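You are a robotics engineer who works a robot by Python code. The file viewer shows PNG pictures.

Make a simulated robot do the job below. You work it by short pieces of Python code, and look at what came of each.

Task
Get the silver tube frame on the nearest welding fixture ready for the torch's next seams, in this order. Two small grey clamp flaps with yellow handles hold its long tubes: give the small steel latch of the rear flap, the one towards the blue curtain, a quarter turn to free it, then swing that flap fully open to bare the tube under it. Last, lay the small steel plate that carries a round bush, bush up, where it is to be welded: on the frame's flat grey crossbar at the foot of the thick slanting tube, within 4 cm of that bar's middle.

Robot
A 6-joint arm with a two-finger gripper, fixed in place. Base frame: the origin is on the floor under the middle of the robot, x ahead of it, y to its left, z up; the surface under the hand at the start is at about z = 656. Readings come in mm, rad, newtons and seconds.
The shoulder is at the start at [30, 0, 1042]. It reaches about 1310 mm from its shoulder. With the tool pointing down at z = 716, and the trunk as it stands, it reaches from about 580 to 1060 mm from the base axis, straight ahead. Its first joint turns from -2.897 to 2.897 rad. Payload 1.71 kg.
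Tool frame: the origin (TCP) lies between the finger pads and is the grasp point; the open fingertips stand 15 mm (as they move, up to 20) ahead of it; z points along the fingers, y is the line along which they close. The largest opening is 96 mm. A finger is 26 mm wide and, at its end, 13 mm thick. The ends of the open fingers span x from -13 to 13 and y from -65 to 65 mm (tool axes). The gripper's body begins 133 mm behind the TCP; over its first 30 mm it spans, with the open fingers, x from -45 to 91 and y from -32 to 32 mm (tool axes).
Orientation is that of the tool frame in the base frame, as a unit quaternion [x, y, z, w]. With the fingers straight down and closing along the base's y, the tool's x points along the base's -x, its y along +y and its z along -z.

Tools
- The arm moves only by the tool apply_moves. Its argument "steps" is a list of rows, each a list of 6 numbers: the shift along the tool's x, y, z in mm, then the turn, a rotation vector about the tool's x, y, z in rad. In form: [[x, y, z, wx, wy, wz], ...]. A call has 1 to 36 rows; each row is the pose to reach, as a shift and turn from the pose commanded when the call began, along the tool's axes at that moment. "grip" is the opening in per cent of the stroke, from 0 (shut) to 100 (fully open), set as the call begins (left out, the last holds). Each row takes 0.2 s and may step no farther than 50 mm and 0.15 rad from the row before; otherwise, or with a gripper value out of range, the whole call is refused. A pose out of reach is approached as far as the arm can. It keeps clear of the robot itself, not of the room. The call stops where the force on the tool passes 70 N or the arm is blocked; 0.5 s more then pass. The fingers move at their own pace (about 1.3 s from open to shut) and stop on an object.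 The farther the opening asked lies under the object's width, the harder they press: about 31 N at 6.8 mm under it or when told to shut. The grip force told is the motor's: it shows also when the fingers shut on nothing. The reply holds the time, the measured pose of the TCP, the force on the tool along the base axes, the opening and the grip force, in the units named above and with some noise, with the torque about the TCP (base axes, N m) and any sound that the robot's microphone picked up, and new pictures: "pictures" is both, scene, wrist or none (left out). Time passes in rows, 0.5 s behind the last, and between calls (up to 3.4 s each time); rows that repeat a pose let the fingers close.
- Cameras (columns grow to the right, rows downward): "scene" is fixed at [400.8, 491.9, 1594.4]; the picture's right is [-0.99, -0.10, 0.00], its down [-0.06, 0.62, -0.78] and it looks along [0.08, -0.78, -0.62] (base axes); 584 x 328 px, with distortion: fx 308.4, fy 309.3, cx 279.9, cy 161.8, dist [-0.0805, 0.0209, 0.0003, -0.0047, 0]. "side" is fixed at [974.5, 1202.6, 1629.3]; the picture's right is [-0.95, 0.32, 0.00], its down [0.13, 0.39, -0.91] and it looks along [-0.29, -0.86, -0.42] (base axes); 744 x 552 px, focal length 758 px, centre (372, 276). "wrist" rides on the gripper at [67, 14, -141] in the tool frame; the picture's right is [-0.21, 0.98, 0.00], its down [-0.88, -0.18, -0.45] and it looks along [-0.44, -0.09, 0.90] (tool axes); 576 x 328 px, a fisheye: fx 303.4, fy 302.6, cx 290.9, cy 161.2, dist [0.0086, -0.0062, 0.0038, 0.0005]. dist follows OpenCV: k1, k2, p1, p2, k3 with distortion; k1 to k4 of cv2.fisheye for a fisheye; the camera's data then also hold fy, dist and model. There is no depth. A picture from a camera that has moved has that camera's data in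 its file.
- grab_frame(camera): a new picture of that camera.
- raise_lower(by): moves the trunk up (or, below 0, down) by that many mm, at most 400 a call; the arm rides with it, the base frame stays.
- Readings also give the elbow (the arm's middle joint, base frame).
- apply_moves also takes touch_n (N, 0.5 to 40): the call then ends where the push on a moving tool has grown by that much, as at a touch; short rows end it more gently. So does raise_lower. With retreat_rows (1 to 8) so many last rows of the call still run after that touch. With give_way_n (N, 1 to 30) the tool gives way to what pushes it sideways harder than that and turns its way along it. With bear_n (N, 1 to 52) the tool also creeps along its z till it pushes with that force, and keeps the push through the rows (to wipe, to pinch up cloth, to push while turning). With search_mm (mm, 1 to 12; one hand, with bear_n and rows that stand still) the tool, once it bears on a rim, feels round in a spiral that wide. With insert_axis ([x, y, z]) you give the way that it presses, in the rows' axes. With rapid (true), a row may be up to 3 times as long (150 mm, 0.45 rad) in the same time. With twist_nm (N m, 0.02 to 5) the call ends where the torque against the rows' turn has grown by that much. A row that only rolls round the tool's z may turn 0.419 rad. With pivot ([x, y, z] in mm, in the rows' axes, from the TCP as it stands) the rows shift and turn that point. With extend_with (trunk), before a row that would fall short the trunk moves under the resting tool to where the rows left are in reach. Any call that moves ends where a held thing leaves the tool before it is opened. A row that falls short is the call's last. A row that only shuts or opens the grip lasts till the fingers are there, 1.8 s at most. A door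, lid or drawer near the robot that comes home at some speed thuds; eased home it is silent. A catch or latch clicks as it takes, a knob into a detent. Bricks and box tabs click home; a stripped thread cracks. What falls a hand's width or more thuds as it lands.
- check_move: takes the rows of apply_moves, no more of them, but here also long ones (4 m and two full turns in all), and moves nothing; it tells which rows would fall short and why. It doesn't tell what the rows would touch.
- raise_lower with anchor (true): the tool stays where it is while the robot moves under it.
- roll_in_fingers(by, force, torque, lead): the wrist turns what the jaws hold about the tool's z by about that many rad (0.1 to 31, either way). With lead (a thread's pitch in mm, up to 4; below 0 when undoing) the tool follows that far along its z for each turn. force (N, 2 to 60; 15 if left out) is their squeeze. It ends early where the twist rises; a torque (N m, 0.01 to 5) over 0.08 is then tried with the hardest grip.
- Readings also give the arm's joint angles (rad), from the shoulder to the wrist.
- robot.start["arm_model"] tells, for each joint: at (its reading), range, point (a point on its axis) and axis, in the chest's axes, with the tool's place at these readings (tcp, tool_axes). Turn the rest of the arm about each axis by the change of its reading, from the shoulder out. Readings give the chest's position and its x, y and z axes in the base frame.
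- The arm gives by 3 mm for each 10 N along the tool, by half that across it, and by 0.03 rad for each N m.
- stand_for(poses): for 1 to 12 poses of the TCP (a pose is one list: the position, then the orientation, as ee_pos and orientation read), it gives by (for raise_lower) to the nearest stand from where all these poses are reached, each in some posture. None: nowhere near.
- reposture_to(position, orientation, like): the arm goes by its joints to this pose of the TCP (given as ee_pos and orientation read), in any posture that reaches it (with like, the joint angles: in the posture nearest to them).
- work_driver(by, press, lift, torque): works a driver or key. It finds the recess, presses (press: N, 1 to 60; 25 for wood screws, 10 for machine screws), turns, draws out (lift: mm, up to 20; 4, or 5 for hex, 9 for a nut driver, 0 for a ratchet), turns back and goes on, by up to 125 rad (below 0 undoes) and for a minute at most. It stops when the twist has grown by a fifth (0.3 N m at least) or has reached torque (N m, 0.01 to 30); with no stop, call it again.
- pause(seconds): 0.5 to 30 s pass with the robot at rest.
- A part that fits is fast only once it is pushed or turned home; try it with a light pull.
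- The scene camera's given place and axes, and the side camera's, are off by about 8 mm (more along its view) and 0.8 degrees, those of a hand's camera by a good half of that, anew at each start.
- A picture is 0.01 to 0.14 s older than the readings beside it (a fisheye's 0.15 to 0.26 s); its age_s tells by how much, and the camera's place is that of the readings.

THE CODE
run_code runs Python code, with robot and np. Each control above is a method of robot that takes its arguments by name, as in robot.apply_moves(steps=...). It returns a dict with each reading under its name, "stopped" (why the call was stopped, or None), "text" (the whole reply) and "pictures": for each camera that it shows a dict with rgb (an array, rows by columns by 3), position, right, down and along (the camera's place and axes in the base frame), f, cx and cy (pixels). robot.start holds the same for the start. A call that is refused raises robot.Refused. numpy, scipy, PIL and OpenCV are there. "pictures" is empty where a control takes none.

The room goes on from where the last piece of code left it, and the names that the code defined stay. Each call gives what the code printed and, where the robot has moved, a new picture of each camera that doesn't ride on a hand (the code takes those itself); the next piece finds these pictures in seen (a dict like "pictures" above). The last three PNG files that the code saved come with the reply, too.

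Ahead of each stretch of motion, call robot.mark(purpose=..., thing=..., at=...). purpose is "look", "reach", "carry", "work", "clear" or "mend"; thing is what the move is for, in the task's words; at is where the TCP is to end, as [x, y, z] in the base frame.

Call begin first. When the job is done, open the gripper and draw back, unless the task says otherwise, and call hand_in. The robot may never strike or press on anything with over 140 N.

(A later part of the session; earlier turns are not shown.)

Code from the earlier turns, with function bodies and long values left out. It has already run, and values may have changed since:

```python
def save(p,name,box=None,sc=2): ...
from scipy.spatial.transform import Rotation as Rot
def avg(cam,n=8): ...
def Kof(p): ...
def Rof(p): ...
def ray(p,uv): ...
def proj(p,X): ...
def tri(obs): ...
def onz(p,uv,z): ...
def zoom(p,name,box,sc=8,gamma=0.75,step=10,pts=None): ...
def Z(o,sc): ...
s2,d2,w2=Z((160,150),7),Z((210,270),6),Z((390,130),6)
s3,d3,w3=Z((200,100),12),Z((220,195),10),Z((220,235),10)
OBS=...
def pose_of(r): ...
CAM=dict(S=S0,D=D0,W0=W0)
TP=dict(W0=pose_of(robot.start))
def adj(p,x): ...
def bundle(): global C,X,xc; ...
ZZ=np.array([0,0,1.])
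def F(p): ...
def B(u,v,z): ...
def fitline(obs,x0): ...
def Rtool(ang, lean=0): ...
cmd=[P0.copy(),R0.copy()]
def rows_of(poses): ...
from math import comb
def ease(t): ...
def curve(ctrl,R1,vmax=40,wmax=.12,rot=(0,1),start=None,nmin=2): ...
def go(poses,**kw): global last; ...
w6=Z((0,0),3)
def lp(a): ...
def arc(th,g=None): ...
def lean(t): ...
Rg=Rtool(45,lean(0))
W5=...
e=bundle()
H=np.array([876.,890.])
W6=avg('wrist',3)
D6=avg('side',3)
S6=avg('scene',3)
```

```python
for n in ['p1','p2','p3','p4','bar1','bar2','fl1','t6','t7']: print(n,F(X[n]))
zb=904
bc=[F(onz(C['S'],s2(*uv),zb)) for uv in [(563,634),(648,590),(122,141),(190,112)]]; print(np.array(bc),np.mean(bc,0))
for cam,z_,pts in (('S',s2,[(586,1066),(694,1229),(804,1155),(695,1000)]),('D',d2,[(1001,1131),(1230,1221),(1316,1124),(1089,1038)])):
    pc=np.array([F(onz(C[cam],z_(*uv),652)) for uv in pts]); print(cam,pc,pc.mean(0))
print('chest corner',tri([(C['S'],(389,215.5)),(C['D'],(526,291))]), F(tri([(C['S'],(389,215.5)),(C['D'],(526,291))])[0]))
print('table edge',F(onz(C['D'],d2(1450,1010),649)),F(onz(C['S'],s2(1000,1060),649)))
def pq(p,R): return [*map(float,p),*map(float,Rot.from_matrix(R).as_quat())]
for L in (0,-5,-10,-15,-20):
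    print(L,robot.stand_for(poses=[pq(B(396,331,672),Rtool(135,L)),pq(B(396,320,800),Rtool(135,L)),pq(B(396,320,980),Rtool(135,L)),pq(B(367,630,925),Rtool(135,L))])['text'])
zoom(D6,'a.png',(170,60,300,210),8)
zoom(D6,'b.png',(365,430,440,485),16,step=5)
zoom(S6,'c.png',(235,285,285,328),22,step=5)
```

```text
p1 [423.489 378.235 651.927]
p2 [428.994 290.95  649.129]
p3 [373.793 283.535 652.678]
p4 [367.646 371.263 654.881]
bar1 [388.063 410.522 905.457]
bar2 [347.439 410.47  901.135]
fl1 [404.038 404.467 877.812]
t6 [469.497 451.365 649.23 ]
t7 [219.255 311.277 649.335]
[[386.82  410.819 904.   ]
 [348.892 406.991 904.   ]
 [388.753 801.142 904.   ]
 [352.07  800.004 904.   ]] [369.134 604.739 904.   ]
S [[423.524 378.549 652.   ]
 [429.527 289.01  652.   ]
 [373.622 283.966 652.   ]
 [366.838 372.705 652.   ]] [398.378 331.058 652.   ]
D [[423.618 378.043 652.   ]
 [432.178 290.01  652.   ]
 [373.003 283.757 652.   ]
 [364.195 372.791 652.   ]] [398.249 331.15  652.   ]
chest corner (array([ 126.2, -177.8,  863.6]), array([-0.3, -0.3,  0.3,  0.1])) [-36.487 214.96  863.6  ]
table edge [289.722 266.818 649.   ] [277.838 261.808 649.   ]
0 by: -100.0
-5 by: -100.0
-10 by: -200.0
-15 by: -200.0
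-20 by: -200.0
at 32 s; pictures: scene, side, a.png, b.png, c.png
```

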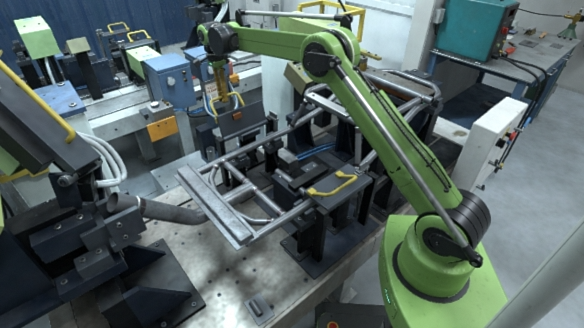

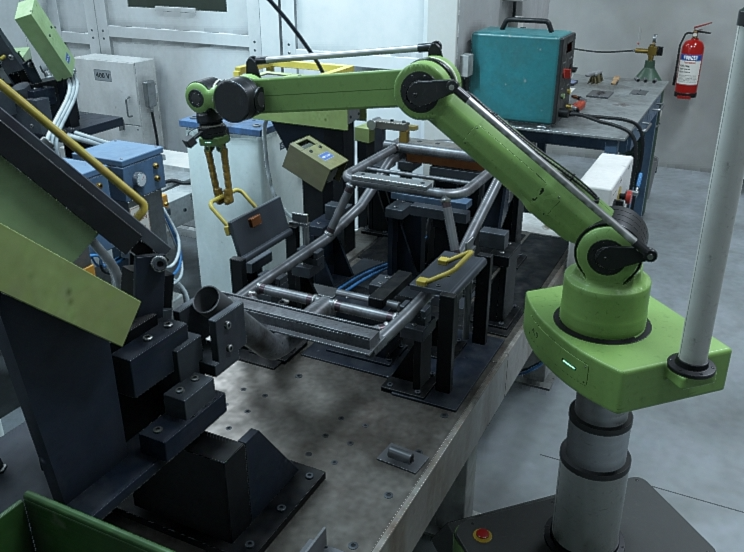

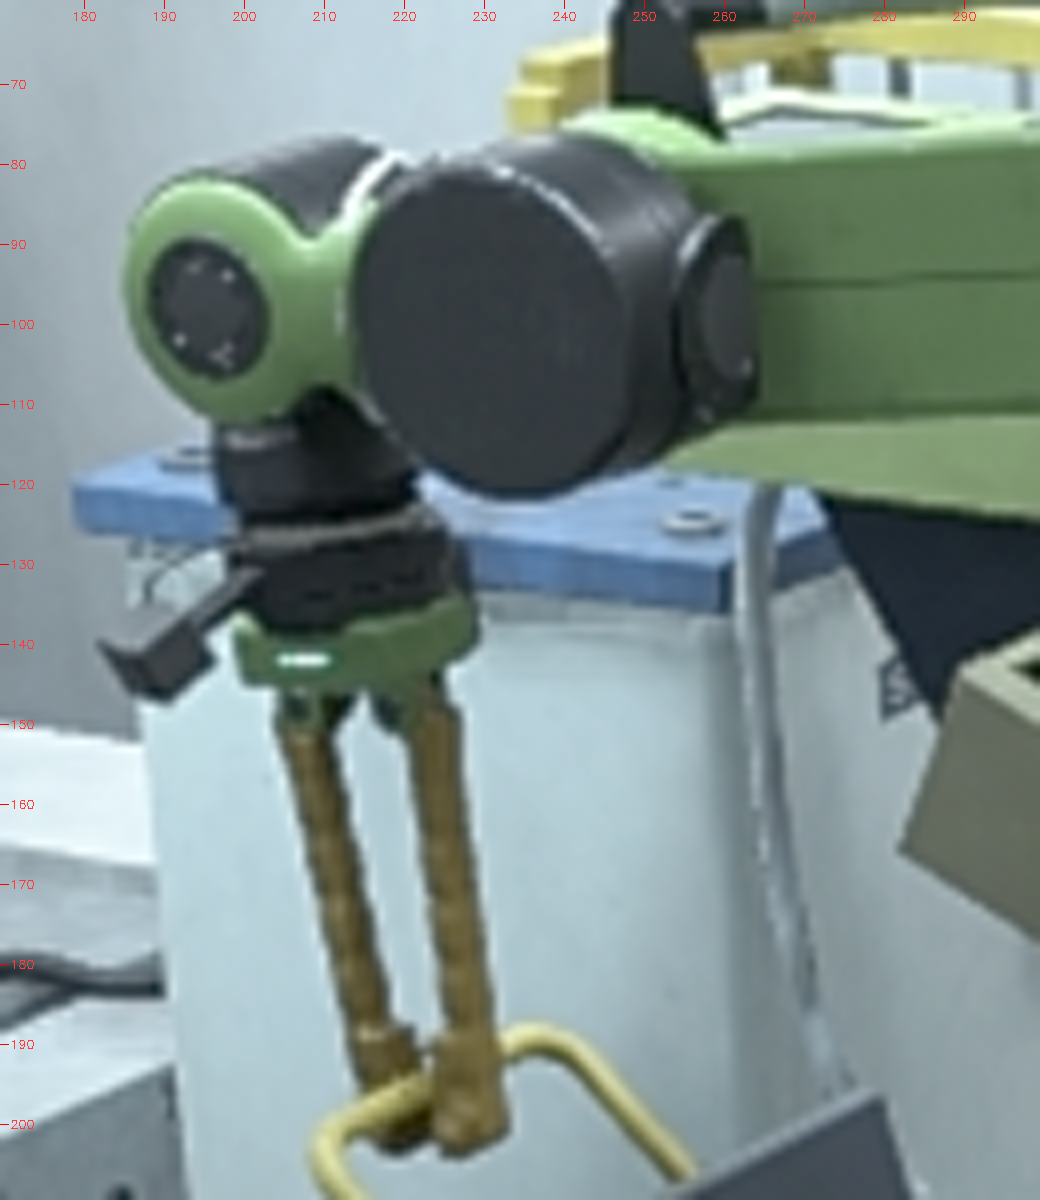

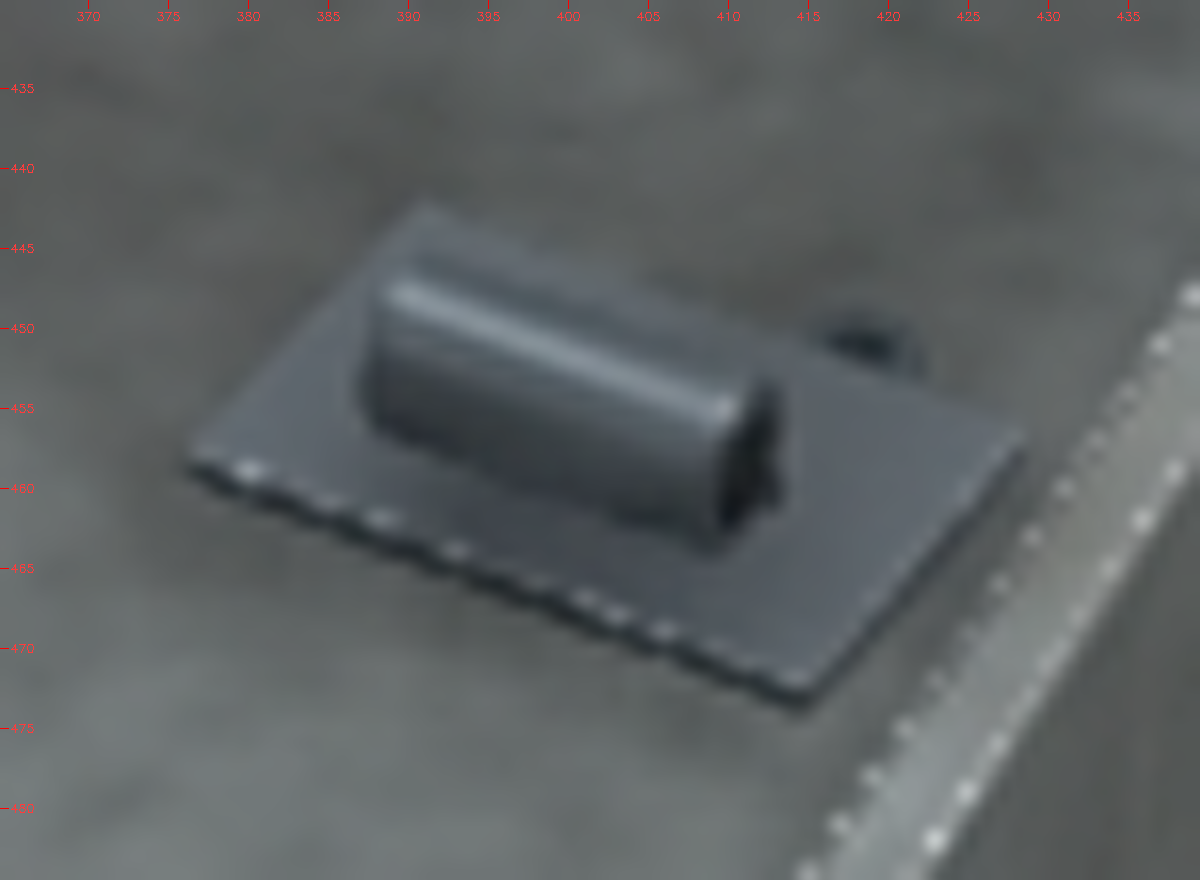

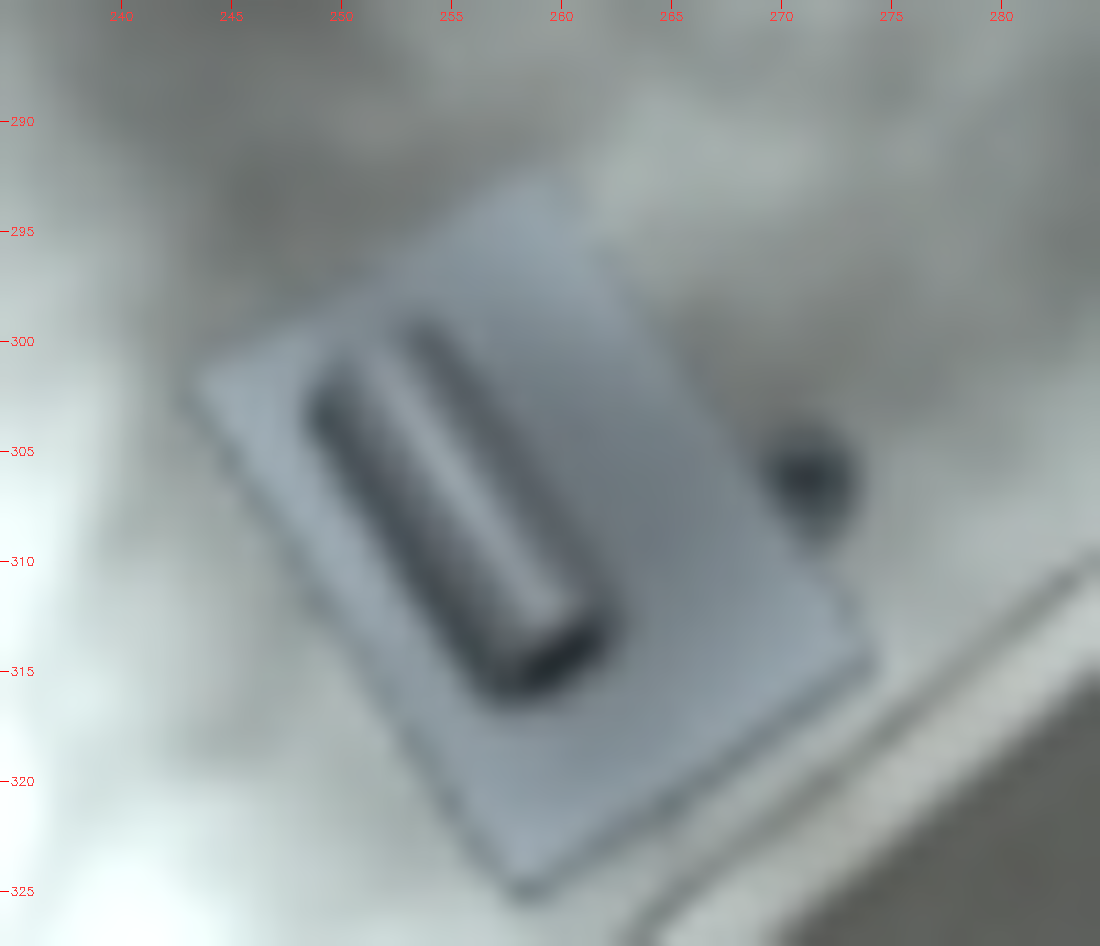

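```python
be=tri([(C['S'],(259.5,314.3)),(C['D'],(411.3,458.3))]); print('bush end',F(be[0]),be[1])
print('tube mouth',F(tri([(C['S'],(112.5,202)),(C['D'],(206,299))])[0]),'clamp tip',F(tri([(C['S'],(100,158)),(C['D'],(170,250))])[0]))
def Rp(az,L=-10): return Rot.from_rotvec(ZZ*np.radians(az-135)).as_matrix()@Rtool(135,L)
robot.mark(purpose='clear',thing='yellow handle of the rear flap',at=(cmd[0]-cmd[1][:,2]*45).tolist())
go([(cmd[0],cmd[1])],grip=34)
up=-cmd[1][:,2]
path=curve([cmd[0]+up*130,cmd[0]+up*130,B(380,330,1120),B(405,295,940)],Rp(130.3),rot=(.17,.9),vmax=47,wmax=.135)
print(len(path))
for p,r in path: print(F(p),round(Rot.from_matrix(cmd[1].T@r).magnitude(),2))
t=robot.check_move(steps=rows_of(path[:36]))['text']; print(t)
W7=avg('wrist',3); D7=avg('side',3)
zoom(W7,'a.png',(0,0,576,328),2,step=20)
zoom(D7,'b.png',(180,150,350,295),7)
```

```text
bush end [411.819 306.46  668.   ] [ 0.2  0.2 -0.1 -0.1]
tube mouth [ 618.718  610.94  1048.   ] clamp tip [ 598.707  698.127 1118.3  ]
time: 33.1
ee_pos: [747.2, -626.5, 1020.3]
orientation: [0.92, 0.387, -0.023, -0.046]
wrist_force: [0.9, -0.3, 0.7]
mean force: [-0.49, 0.44, 0.16]
moment: [-0.01, 0.01, 0.0]
opening: 32.3
finger_force: 0.0
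joint angles: [0.731, 0.944, 0.0, 1.684, 0.01, 1.662, 1.613]
elbow: [331.3, -271.2, 1334.8]
joints allow a turn about the tool's z of: [1.396, -4.538]
trunk travel left (down, up): [-209.0, 181.0]
chest position: [15.9, -0.3, 1041.3]
chest axes: [[0.9999, 0.0, -0.0158], [0.0, 1.0, 0.0001], [0.0158, -0.0001, 0.9999]]
stopped None | uvz [  85.348  971.353 1020.3  ] aim [  84.924  969.514 1018.4  ] rot err [ 0.002 -0.004 -0.002] F uvz [0.424 0.849 0.7  ] M [ 0.    -0.014  0.   ]
41
[  84.927  969.606 1019.306] 0.0
[  84.939  969.872 1021.936] 0.0
[  84.961  970.289 1026.124] 0.0
[  85.002  970.812 1031.666] 0.0
[  85.087  971.363 1038.329] 0.0
[  85.261  971.816 1045.863] 0.0
[  85.593  971.987 1054.012] 0.0
[  86.184  971.629 1062.518] 0.01
[  87.164  970.428 1071.135] 0.02
[  88.69   968.014 1079.627] 0.04
[  90.942  963.972 1087.777] 0.07
[  94.111  957.86  1095.39 ] 0.11
[  98.393  949.235 1102.293] 0.16
[ 103.975  937.68  1108.336] 0.21
[ 111.02  922.83 1113.39] 0.27
[ 119.657  904.403 1117.349] 0.33
[ 129.969  882.223 1120.127] 0.39
[ 141.982  856.244 1121.657] 0.46
[ 155.657  826.562 1121.889] 0.53
[ 170.892  793.425 1120.79 ] 0.6
[ 187.512  757.232 1118.341] 0.68
[ 205.283  718.524 1114.541] 0.75
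[ 223.91   677.965 1109.405] 0.83
[ 243.057  636.321 1102.965] 0.9
[ 262.353  594.422 1095.273] 0.97
[ 281.415  553.128 1086.404] 1.04
[ 299.863  513.286 1076.454] 1.11
[ 317.337  475.691 1065.547] 1.18
[ 333.52   441.041 1053.835] 1.24
[ 348.151  409.903 1041.498] 1.29
[ 361.04   382.682 1028.747] 1.34
[ 372.074  359.603 1015.821] 1.39
[ 381.228  340.698 1002.987] 1.43
[388.558 325.808 990.533] 1.46
[394.196 314.606 978.769] 1.48
[398.337 306.62  968.011] 1.49
[401.22  301.283 958.58 ] 1.5
[403.103 297.986 950.789] 1.5
[404.233 296.142 944.929] 1.5
[404.819 295.257 941.261] 1.5
[405. 295. 940.] 1.5
every row is in reach
at 33 s; pictures: scene, side, a.png, b.png
```

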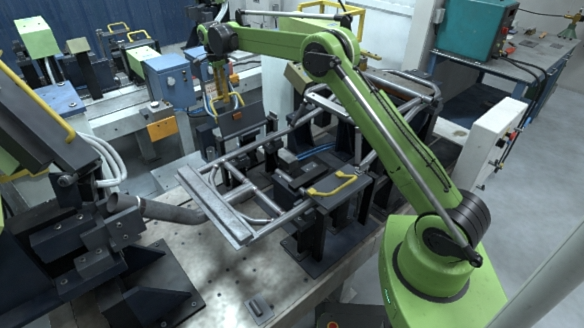

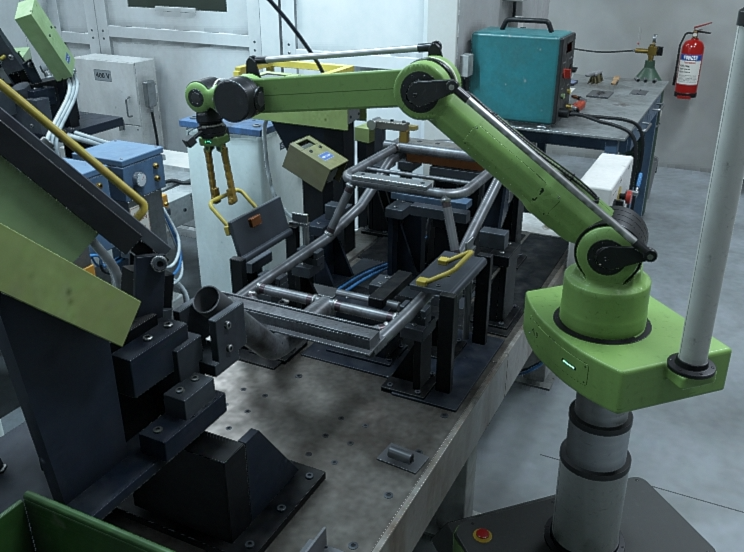

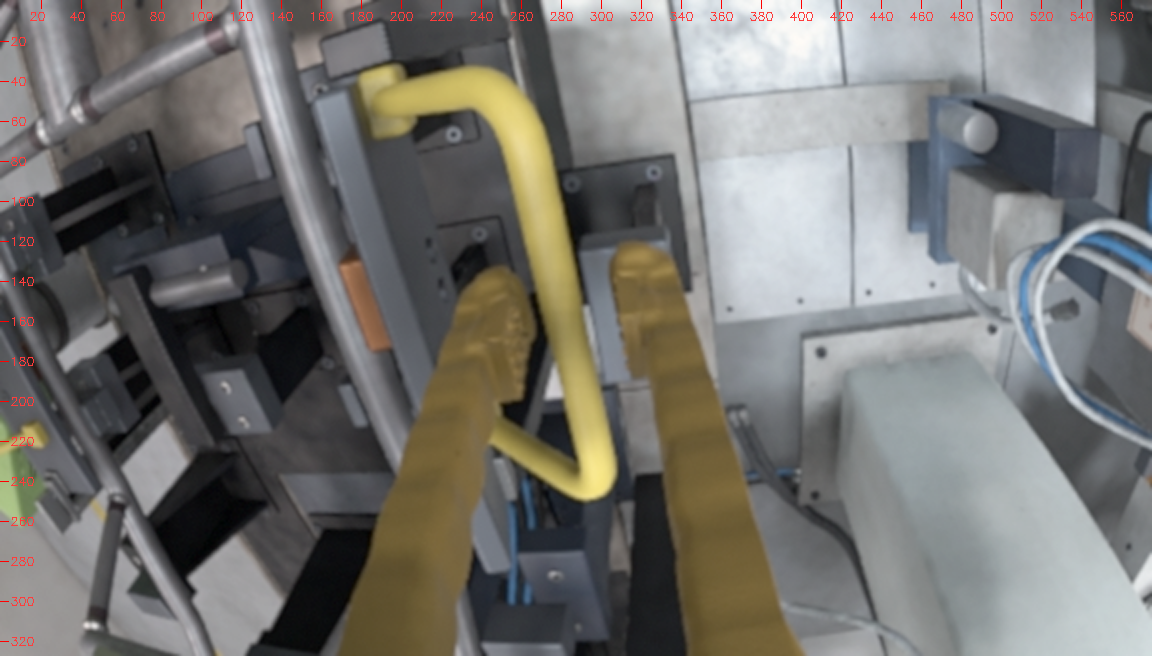

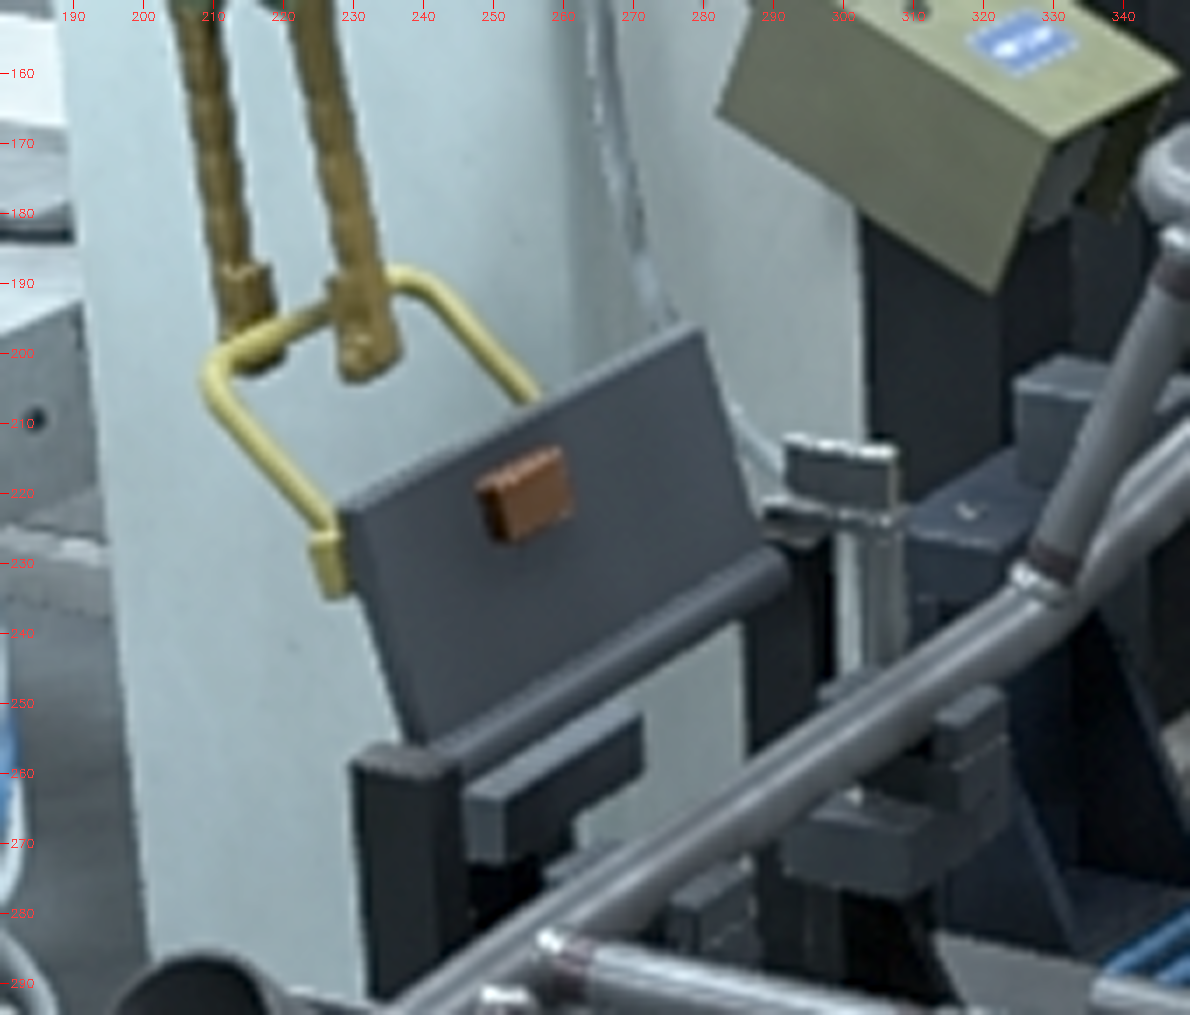

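```python
def flow(ctrl,R1,vmax=40,acc=6,rot=(0,1),wmax=.14):
    P,R=cmd; pts=np.array([P,*ctrl]); k=len(pts)-1; rv=Rot.from_matrix(R.T@R1).as_rotvec()
    s=np.linspace(0,1,600)[:,None]; c=sum(comb(k,i)*s**i*(1-s)**(k-i)*pts[i] for i in range(k+1))
    L=np.r_[0,np.cumsum(np.linalg.norm(np.diff(c,axis=0),axis=1))]
    for n in range(2,80):
        i=np.arange(n); v=np.minimum(np.minimum((i+.7)*acc,(n-i-.3)*acc),vmax)
        if v.sum()<L[-1]: continue
        d=np.cumsum(v)/v.sum(); q=ease(np.clip(((i+1)/n-rot[0])/(rot[1]-rot[0]),0,1))
        if np.diff(np.r_[0,q]).max()*np.linalg.norm(rv)>wmax: continue
        return [(np.array([np.interp(x*L[-1],L,c[:,j]) for j in range(3)]),R@Rot.from_rotvec(rv*y).as_matrix()) for x,y in zip(d,q)]
cmd[0]=pose_of(last)[0]
path=flow([cmd[0]+up*115,cmd[0]+up*115,B(390,300,1120),B(409,314,900)],Rp(130.3),rot=(.1,.9))
print(len(path))
for p,r in path: print(F(p),round(Rot.from_matrix(cmd[1].T@r).magnitude(),2))
t=robot.check_move(steps=rows_of(path))['text']; print(t)
if t.startswith('every'):
    robot.mark(purpose='reach',thing='small steel plate with the round bush',at=B(409,331,674).tolist())
    go(path,grip=48)
    if not last['stopped']:
        r=robot.raise_lower(by=-150); print(r['text']); last=r; cmd[0]=cmd[0]-150*ZZ; print(F(pose_of(r)[0]),F(cmd[0]))
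    W8=avg('wrist',6); TP['W8']=pose_of(last); D8=avg('side',6); S8=avg('scene',6)
    zoom(W8,'a.png',(0,0,576,328),3,step=20)
    zoom(D8,'b.png',(330,270,500,490),6)
```

```text
28
[  85.367  971.774 1024.477] 0.0
[  85.451  972.712 1034.63 ] 0.0
[  85.956  973.377 1050.795] 0.0
[  88.67   969.724 1072.372] 0.01
[  97.341  952.709 1092.468] 0.04
[ 111.032  923.763 1104.07 ] 0.08
[ 127.655  887.891 1109.847] 0.14
[ 144.355  851.622 1111.821] 0.2
[ 161.057  815.296 1111.606] 0.28
[ 177.752  779.006 1109.865] 0.36
[ 194.443  742.791 1106.917] 0.45
[ 211.133  706.677 1102.922] 0.55
[ 227.826  670.685 1097.954] 0.65
[ 244.521  634.84  1092.024] 0.75
[ 261.218  599.174 1085.103] 0.85
[ 277.914  563.731 1077.116] 0.95
[ 294.599  528.573 1067.936] 1.04
[ 311.258  493.793 1057.379] 1.13
[ 327.864  459.533 1045.169] 1.22
[ 344.36   426.031 1030.894] 1.29
[ 360.636  393.707 1013.92 ] 1.36
[376.441 363.389 993.24 ] 1.41
[389.132 340.379 971.437] 1.46
[398.377 325.138 949.67 ] 1.48
[404.21  317.086 929.884] 1.5
[407.277 314.198 914.273] 1.5
[408.598 313.829 904.175] 1.5
[409. 314. 900.] 1.5
every row is in reach
time: 39.1
ee_pos: [509.4, 67.3, 901.4]
orientation: [0.418, 0.905, -0.035, 0.077]
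wrist_force: [-0.9, -0.3, -0.2]
moment: [-0.02, 0.01, 0.01]
opening: 45.2
finger_force: 0.0
joint angles: [-0.225, 0.161, 0.0, 2.529, -0.154, 1.475, 1.098]
elbow: [108.3, 20.7, 1533.5]
joints allow a turn about the tool's z of: [1.92, -4.014]
trunk travel left (down, up): [-209.0, 181.0]
chest position: [15.8, -0.1, 1041.3]
chest axes: [[0.9999, 0.0, -0.0158], [0.0, 1.0, -0.0001], [0.0158, 0.0001, 0.9999]]
stopped None | uvz [407.788 312.612 901.4  ] aim [409. 314. 900.] rot err [0.005 0.001 0.002] F uvz [-0.849 -0.424 -0.2  ] M [-0.007 -0.021  0.01 ]
time: 41.5
ee_pos: [509.0, 68.0, 751.8]
orientation: [0.418, 0.905, -0.035, 0.077]
wrist_force: [0.3, -0.4, 0.3]
moment: [0.01, 0.01, 0.0]
opening: 45.2
finger_force: 0.1
joint angles: [-0.225, 0.164, 0.0, 2.527, -0.154, 1.477, 1.098]
elbow: [107.4, 17.8, 1383.5]
trunk travel left (down, up): [-59.0, 331.0]
chest position: [13.5, 0.4, 891.7]
chest axes: [[0.9999, 0.0, -0.0156], [0.0, 1.0, 0.0], [0.0156, 0.0, 0.9999]]
[408.001 311.834 751.8  ] [409. 314. 750.]
at 42 s; pictures: scene, side, a.png, b.png
```

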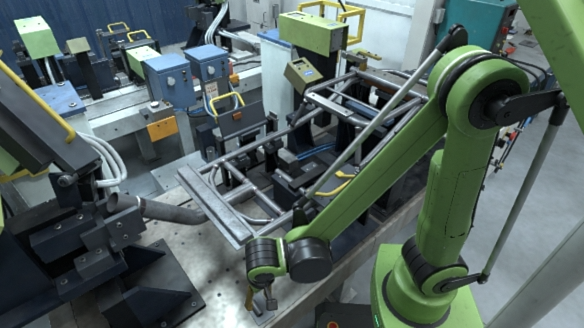

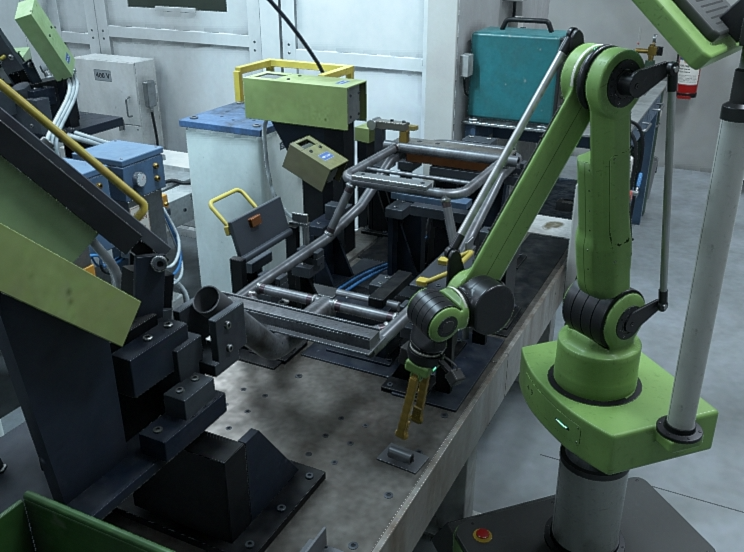

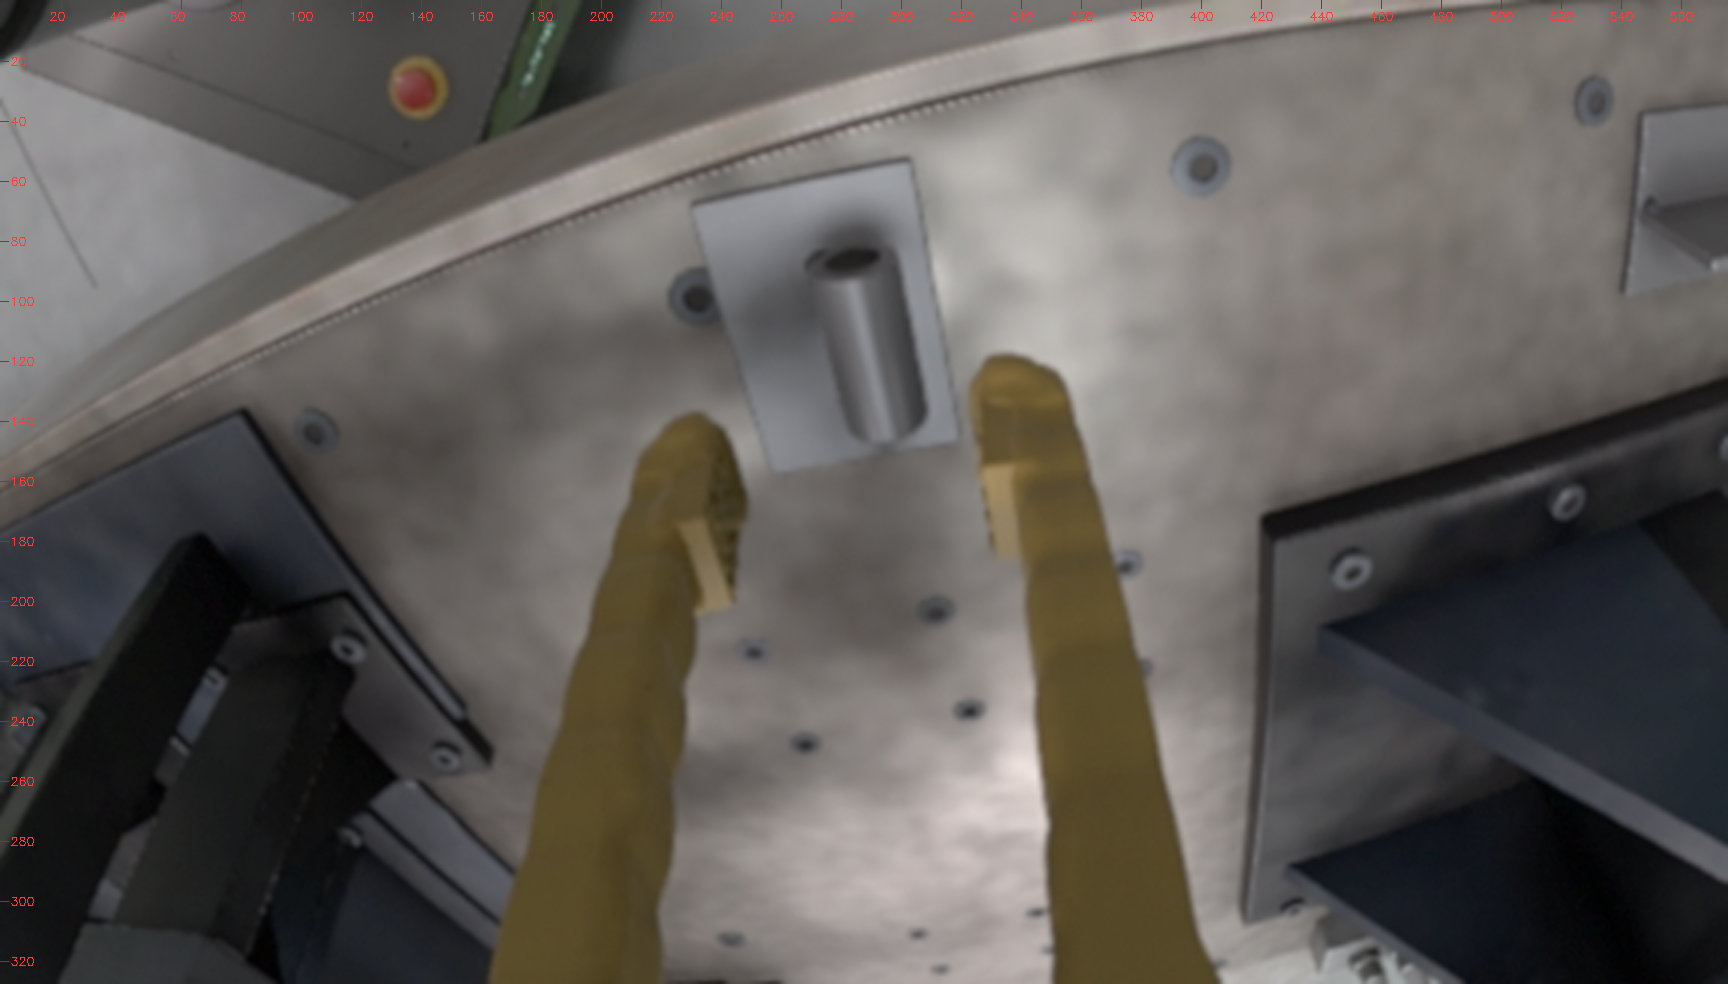

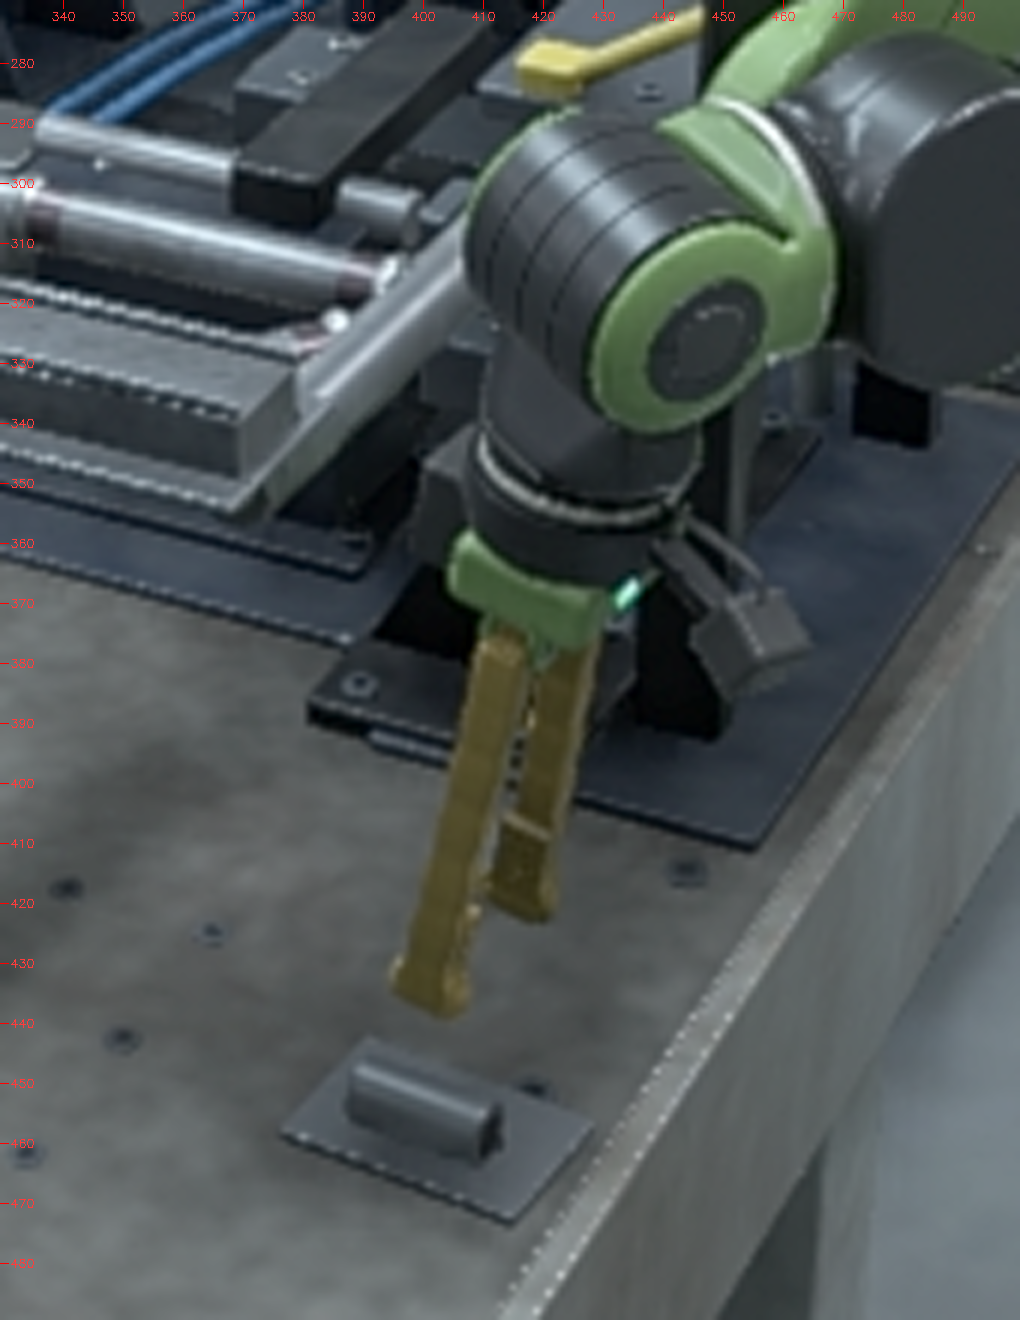

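```python
CAM['W8']=W8
for n,uv in dict(p1=(957,441),p2=(909,159),p3=(693,205),p4=(777,473),t7=(314,432),t5=(936,612),t4=(754,652),t1=(805,744),t2=(969,710),t6=(1124,565),bolt=(1351,571)).items(): OBS[n]['W8']=w6(*uv)
e=bundle()
for n in ['wingN','footA','t1','t2','t4','t5','t6','t7','bolt','bar1','bar2','fl1','p1','p2','p3','p4']: print(n,np.round(F(X[n]),1),round(e[n],1))
be=tri([(C['S'],(259.5,314.3)),(C['D'],(411.3,458.3)),(C['W8'],w6(853,262))]); print('bush end',F(be[0]),be[1])
zc=be[0][2]
for uv in [(816,272),(893,256),(843,425),(927,408)]: print(F(onz(C['W8'],w6(*uv),zc)))
zoom(W8,'a.png',(215,40,335,170),9,gamma=.7)
```

```text
[[-2.28   1.879  2.032  0.003 -0.002 -0.009]
 [-0.028  0.858 -7.213  0.002 -0.003 -0.001]
 [ 3.943 -1.859 -4.415  0.012 -0.005  0.005]
 [-0.027 -0.036  0.059 -0.     0.002  0.001]
 [ 0.197 -1.395  0.073 -0.001 -0.    -0.001]
 [-0.372  1.024 -0.138  0.001  0.001 -0.   ]
 [-0.021 -0.239  0.348 -0.001 -0.002  0.005]
 [ 0.175  0.2   -0.226  0.001 -0.    -0.001]
 [ 0.026  0.046 -0.099  0.001 -0.001 -0.   ]]
wingN [-44.6 836.1 939.1] 0.5
footA [149.  799.4 912.6] 0.4
t1 [328.9 511.7 648.4] 0.1
t2 [399.1 511.6 648.3] 0.2
t4 [329.2 451.8 648.3] 0.2
t5 [399.2 451.8 648.5] 0.1
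t6 [469.2 451.4 648.4] 0.1
t7 [219.  311.3 648.9] 0.2
bolt [549.3 462.  670.7] 0.2
bar1 [388.5 410.4 905.4] 0.4
bar2 [347.6 410.5 900.9] 0.4
fl1 [404.2 404.5 877.5] 0.3
p1 [423.1 379.  651.6] 0.3
p2 [431.4 289.7 651.1] 0.6
p3 [373.8 284.3 652.2] 0.4
p4 [367.4 371.8 654.8] 0.2
bush end [410.829 307.309 666.8  ] [ 0.3 -0.1 -0.3 -0.1  0.  -0.1]
[401.011 307.268 666.8  ]
[420.972 308.711 666.8  ]
[394.037 353.931 666.8  ]
[418.051 355.454 666.8  ]
at 42 s; pictures: a.png
```

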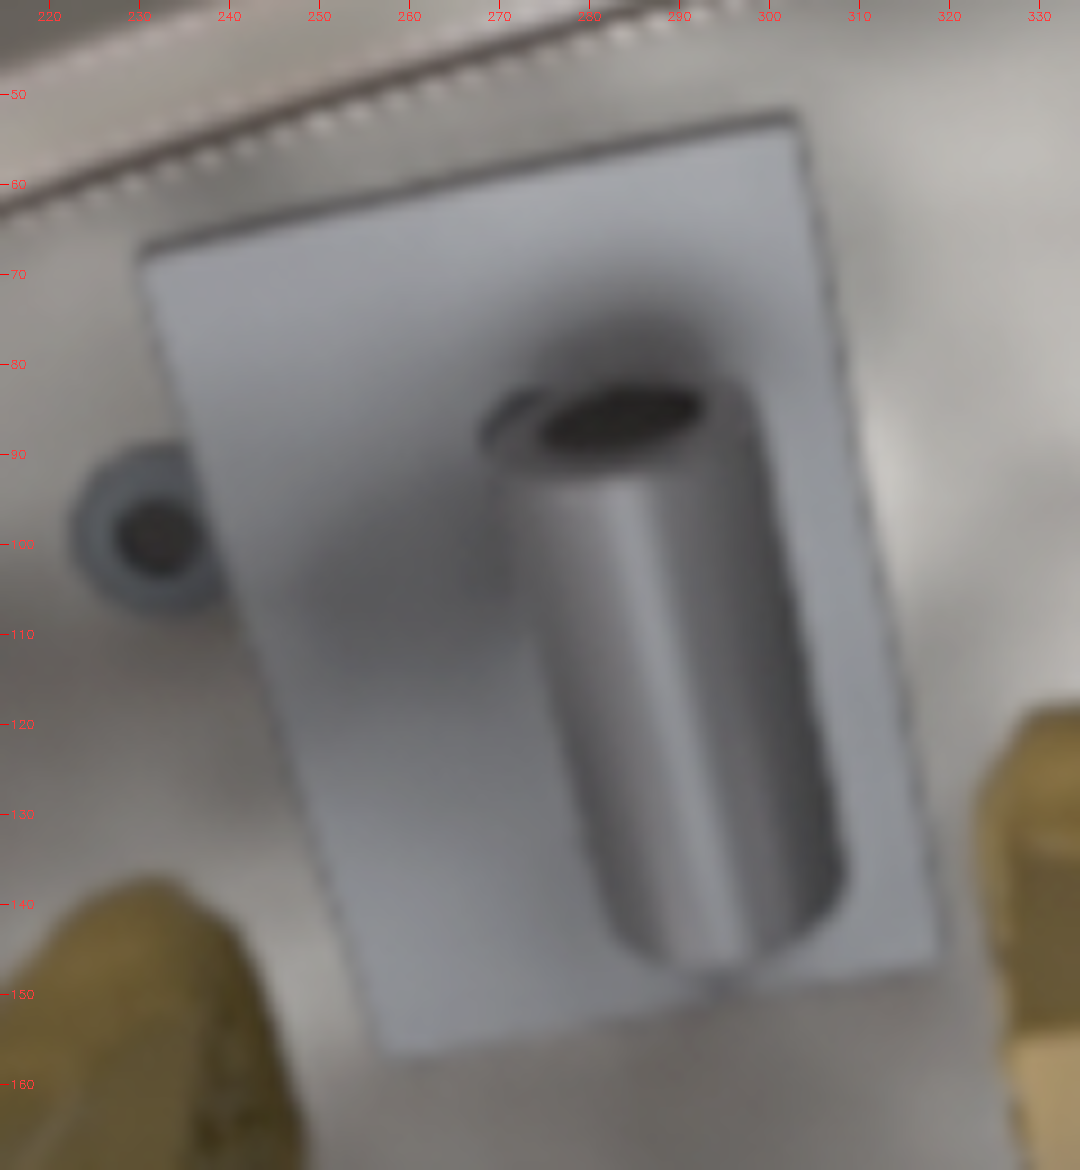

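```python
PG=B(409.3,331,675); RG=Rp(130.3)
path=flow([PG-RG[:,2]*40,PG],RG,vmax=16,acc=3.5)
t=robot.check_move(steps=rows_of(path))['text']; print(len(path),t)
if t.startswith('every'):
    robot.mark(purpose='reach',thing='small steel plate with the round bush',at=PG.tolist())
    go(path)
    W9=avg('wrist',4); TP['W9']=pose_of(last); D9=avg('side',4)
    zoom(W9,'a.png',(170,20,420,240),5,step=20)
    zoom(D9,'b.png',(360,400,450,490),11)
```

```text
9 every row is in reach
time: 43.7
ee_pos: [521.7, 56.3, 676.8]
orientation: [0.418, 0.905, -0.035, 0.077]
wrist_force: [0.3, 0.8, 0.4]
moment: [-0.01, 0.02, 0.0]
opening: 45.2
finger_force: 0.0
joint angles: [-0.194, 0.367, 0.0, 2.742, -0.15, 1.471, 1.066]
elbow: [205.7, 32.6, 1357.0]
joints allow a turn about the tool's z of: [1.92, -4.014]
trunk travel left (down, up): [-59.0, 331.0]
chest position: [13.7, 0.5, 891.6]
chest axes: [[0.9999, 0.0, -0.0159], [0.0, 1.0, -0.0001], [0.0159, 0.0001, 0.9999]]
stopped None | uvz [408.708 329.087 676.8  ] aim [409.3 331.  675. ] rot err [0.005 0.001 0.002] F uvz [ 0.778 -0.354  0.4  ] M [ 0.007 -0.021  0.   ]
at 44 s; pictures: scene, side, a.png, b.png
```

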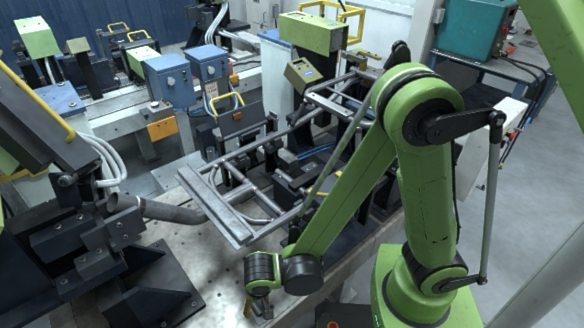

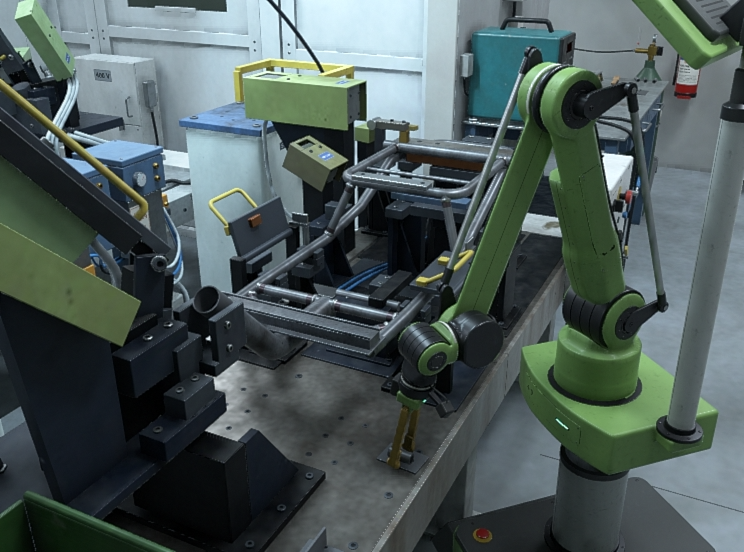

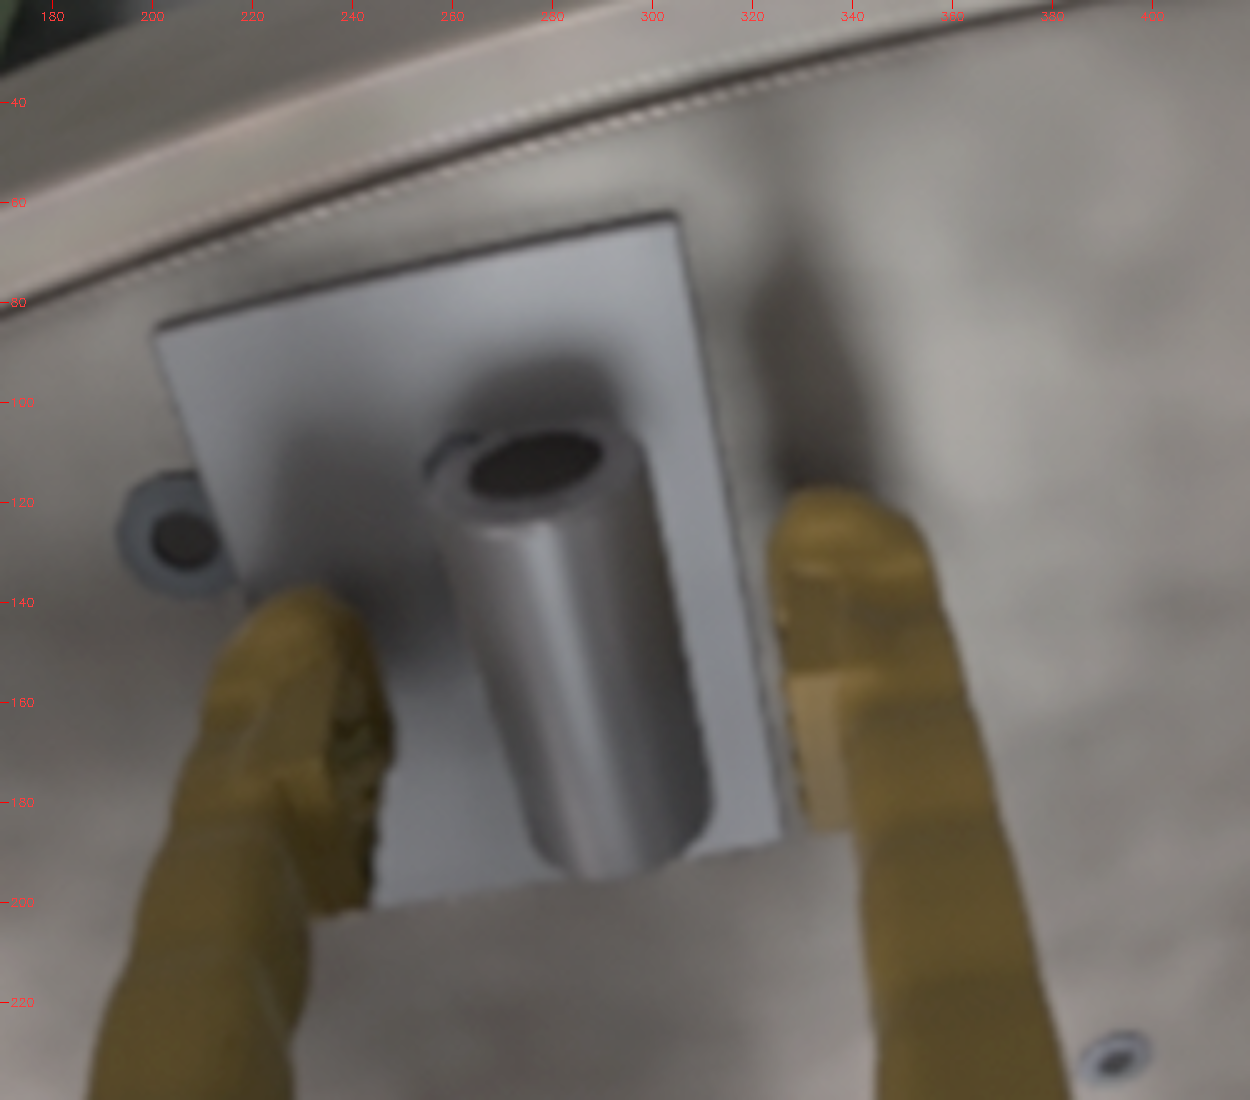

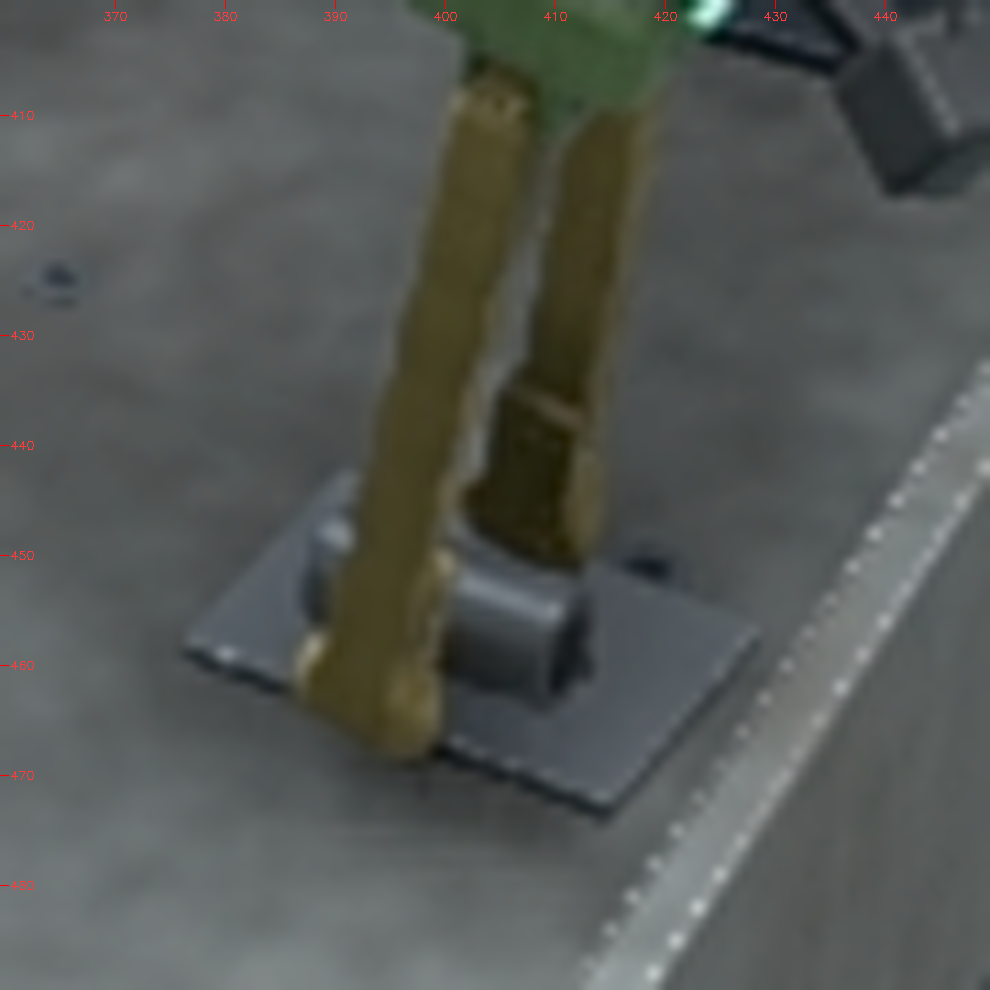

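```python
go([(PG,RG)],grip=0)
W10=avg('wrist',4); TP['W10']=pose_of(last)
zoom(W10,'a.png',(170,20,420,240),5,step=20)
RB=Rp(135)
path=flow([B(409,315,800),B(409,260,1040),B(400,260,1060),B(376,600,1050),B(376,605,968)],RB,vmax=34,acc=5,rot=(.3,.9))
print(len(path))
for p,r in path: print(F(p))
print(robot.check_move(steps=rows_of(path))['text'])
```

```text
time: 44.9
ee_pos: [521.6, 56.5, 676.8]
orientation: [0.417, 0.905, -0.036, 0.075]
wrist_force: [1.3, 0.6, 0.4]
mean force: [0.21, 0.14, 0.27]
moment: [-0.02, 0.02, -0.04]
opening: 23.7
finger_force: 31.1
joint angles: [-0.194, 0.367, 0.0, 2.742, -0.15, 1.475, 1.066]
elbow: [205.7, 35.8, 1358.7]
joints allow a turn about the tool's z of: [1.92, -4.014]
trunk travel left (down, up): [-59.0, 331.0]
chest position: [13.6, 0.4, 891.6]
chest axes: [[0.9999, 0.0, -0.0157], [0.0, 1.0, 0.0], [0.0157, 0.0, 0.9999]]
stopped None | uvz [408.778 328.875 676.8  ] aim [409.3 331.  675. ] rot err [ 0.008 -0.002  0.004] F uvz [1.344 0.495 0.4  ] M [ 0.    -0.028 -0.04 ]
25
[409.292 330.549 678.469]
[409.273 329.399 686.887]
[409.242 327.449 700.239]
[409.193 324.602 718.51 ]
[409.108 320.821 741.693]
[408.953 316.181 769.8  ]
[408.665 310.966 802.874]
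[408.213 306.38  836.544]
[407.534 303.153 870.364]
[406.527 302.304 904.311]
[405.037 305.563 938.071]
[402.853 315.741 970.315]
[399.892 335.601 997.491]
[ 396.502  363.832 1015.817]
[ 393.126  396.091 1025.725]
[ 389.925  429.665 1029.66 ]
[ 386.916  463.498 1029.372]
[ 384.086  497.155 1025.723]
[ 381.468  529.84  1019.001]
[ 379.391  556.91  1010.424]
[ 377.825  578.132 1000.531]
[376.763 593.121 989.821]
[376.196 601.566 979.386]
[376.018 604.542 971.465]
[376. 605. 968.]
every row is in reach
at 45 s; pictures: scene, side, a.png
```

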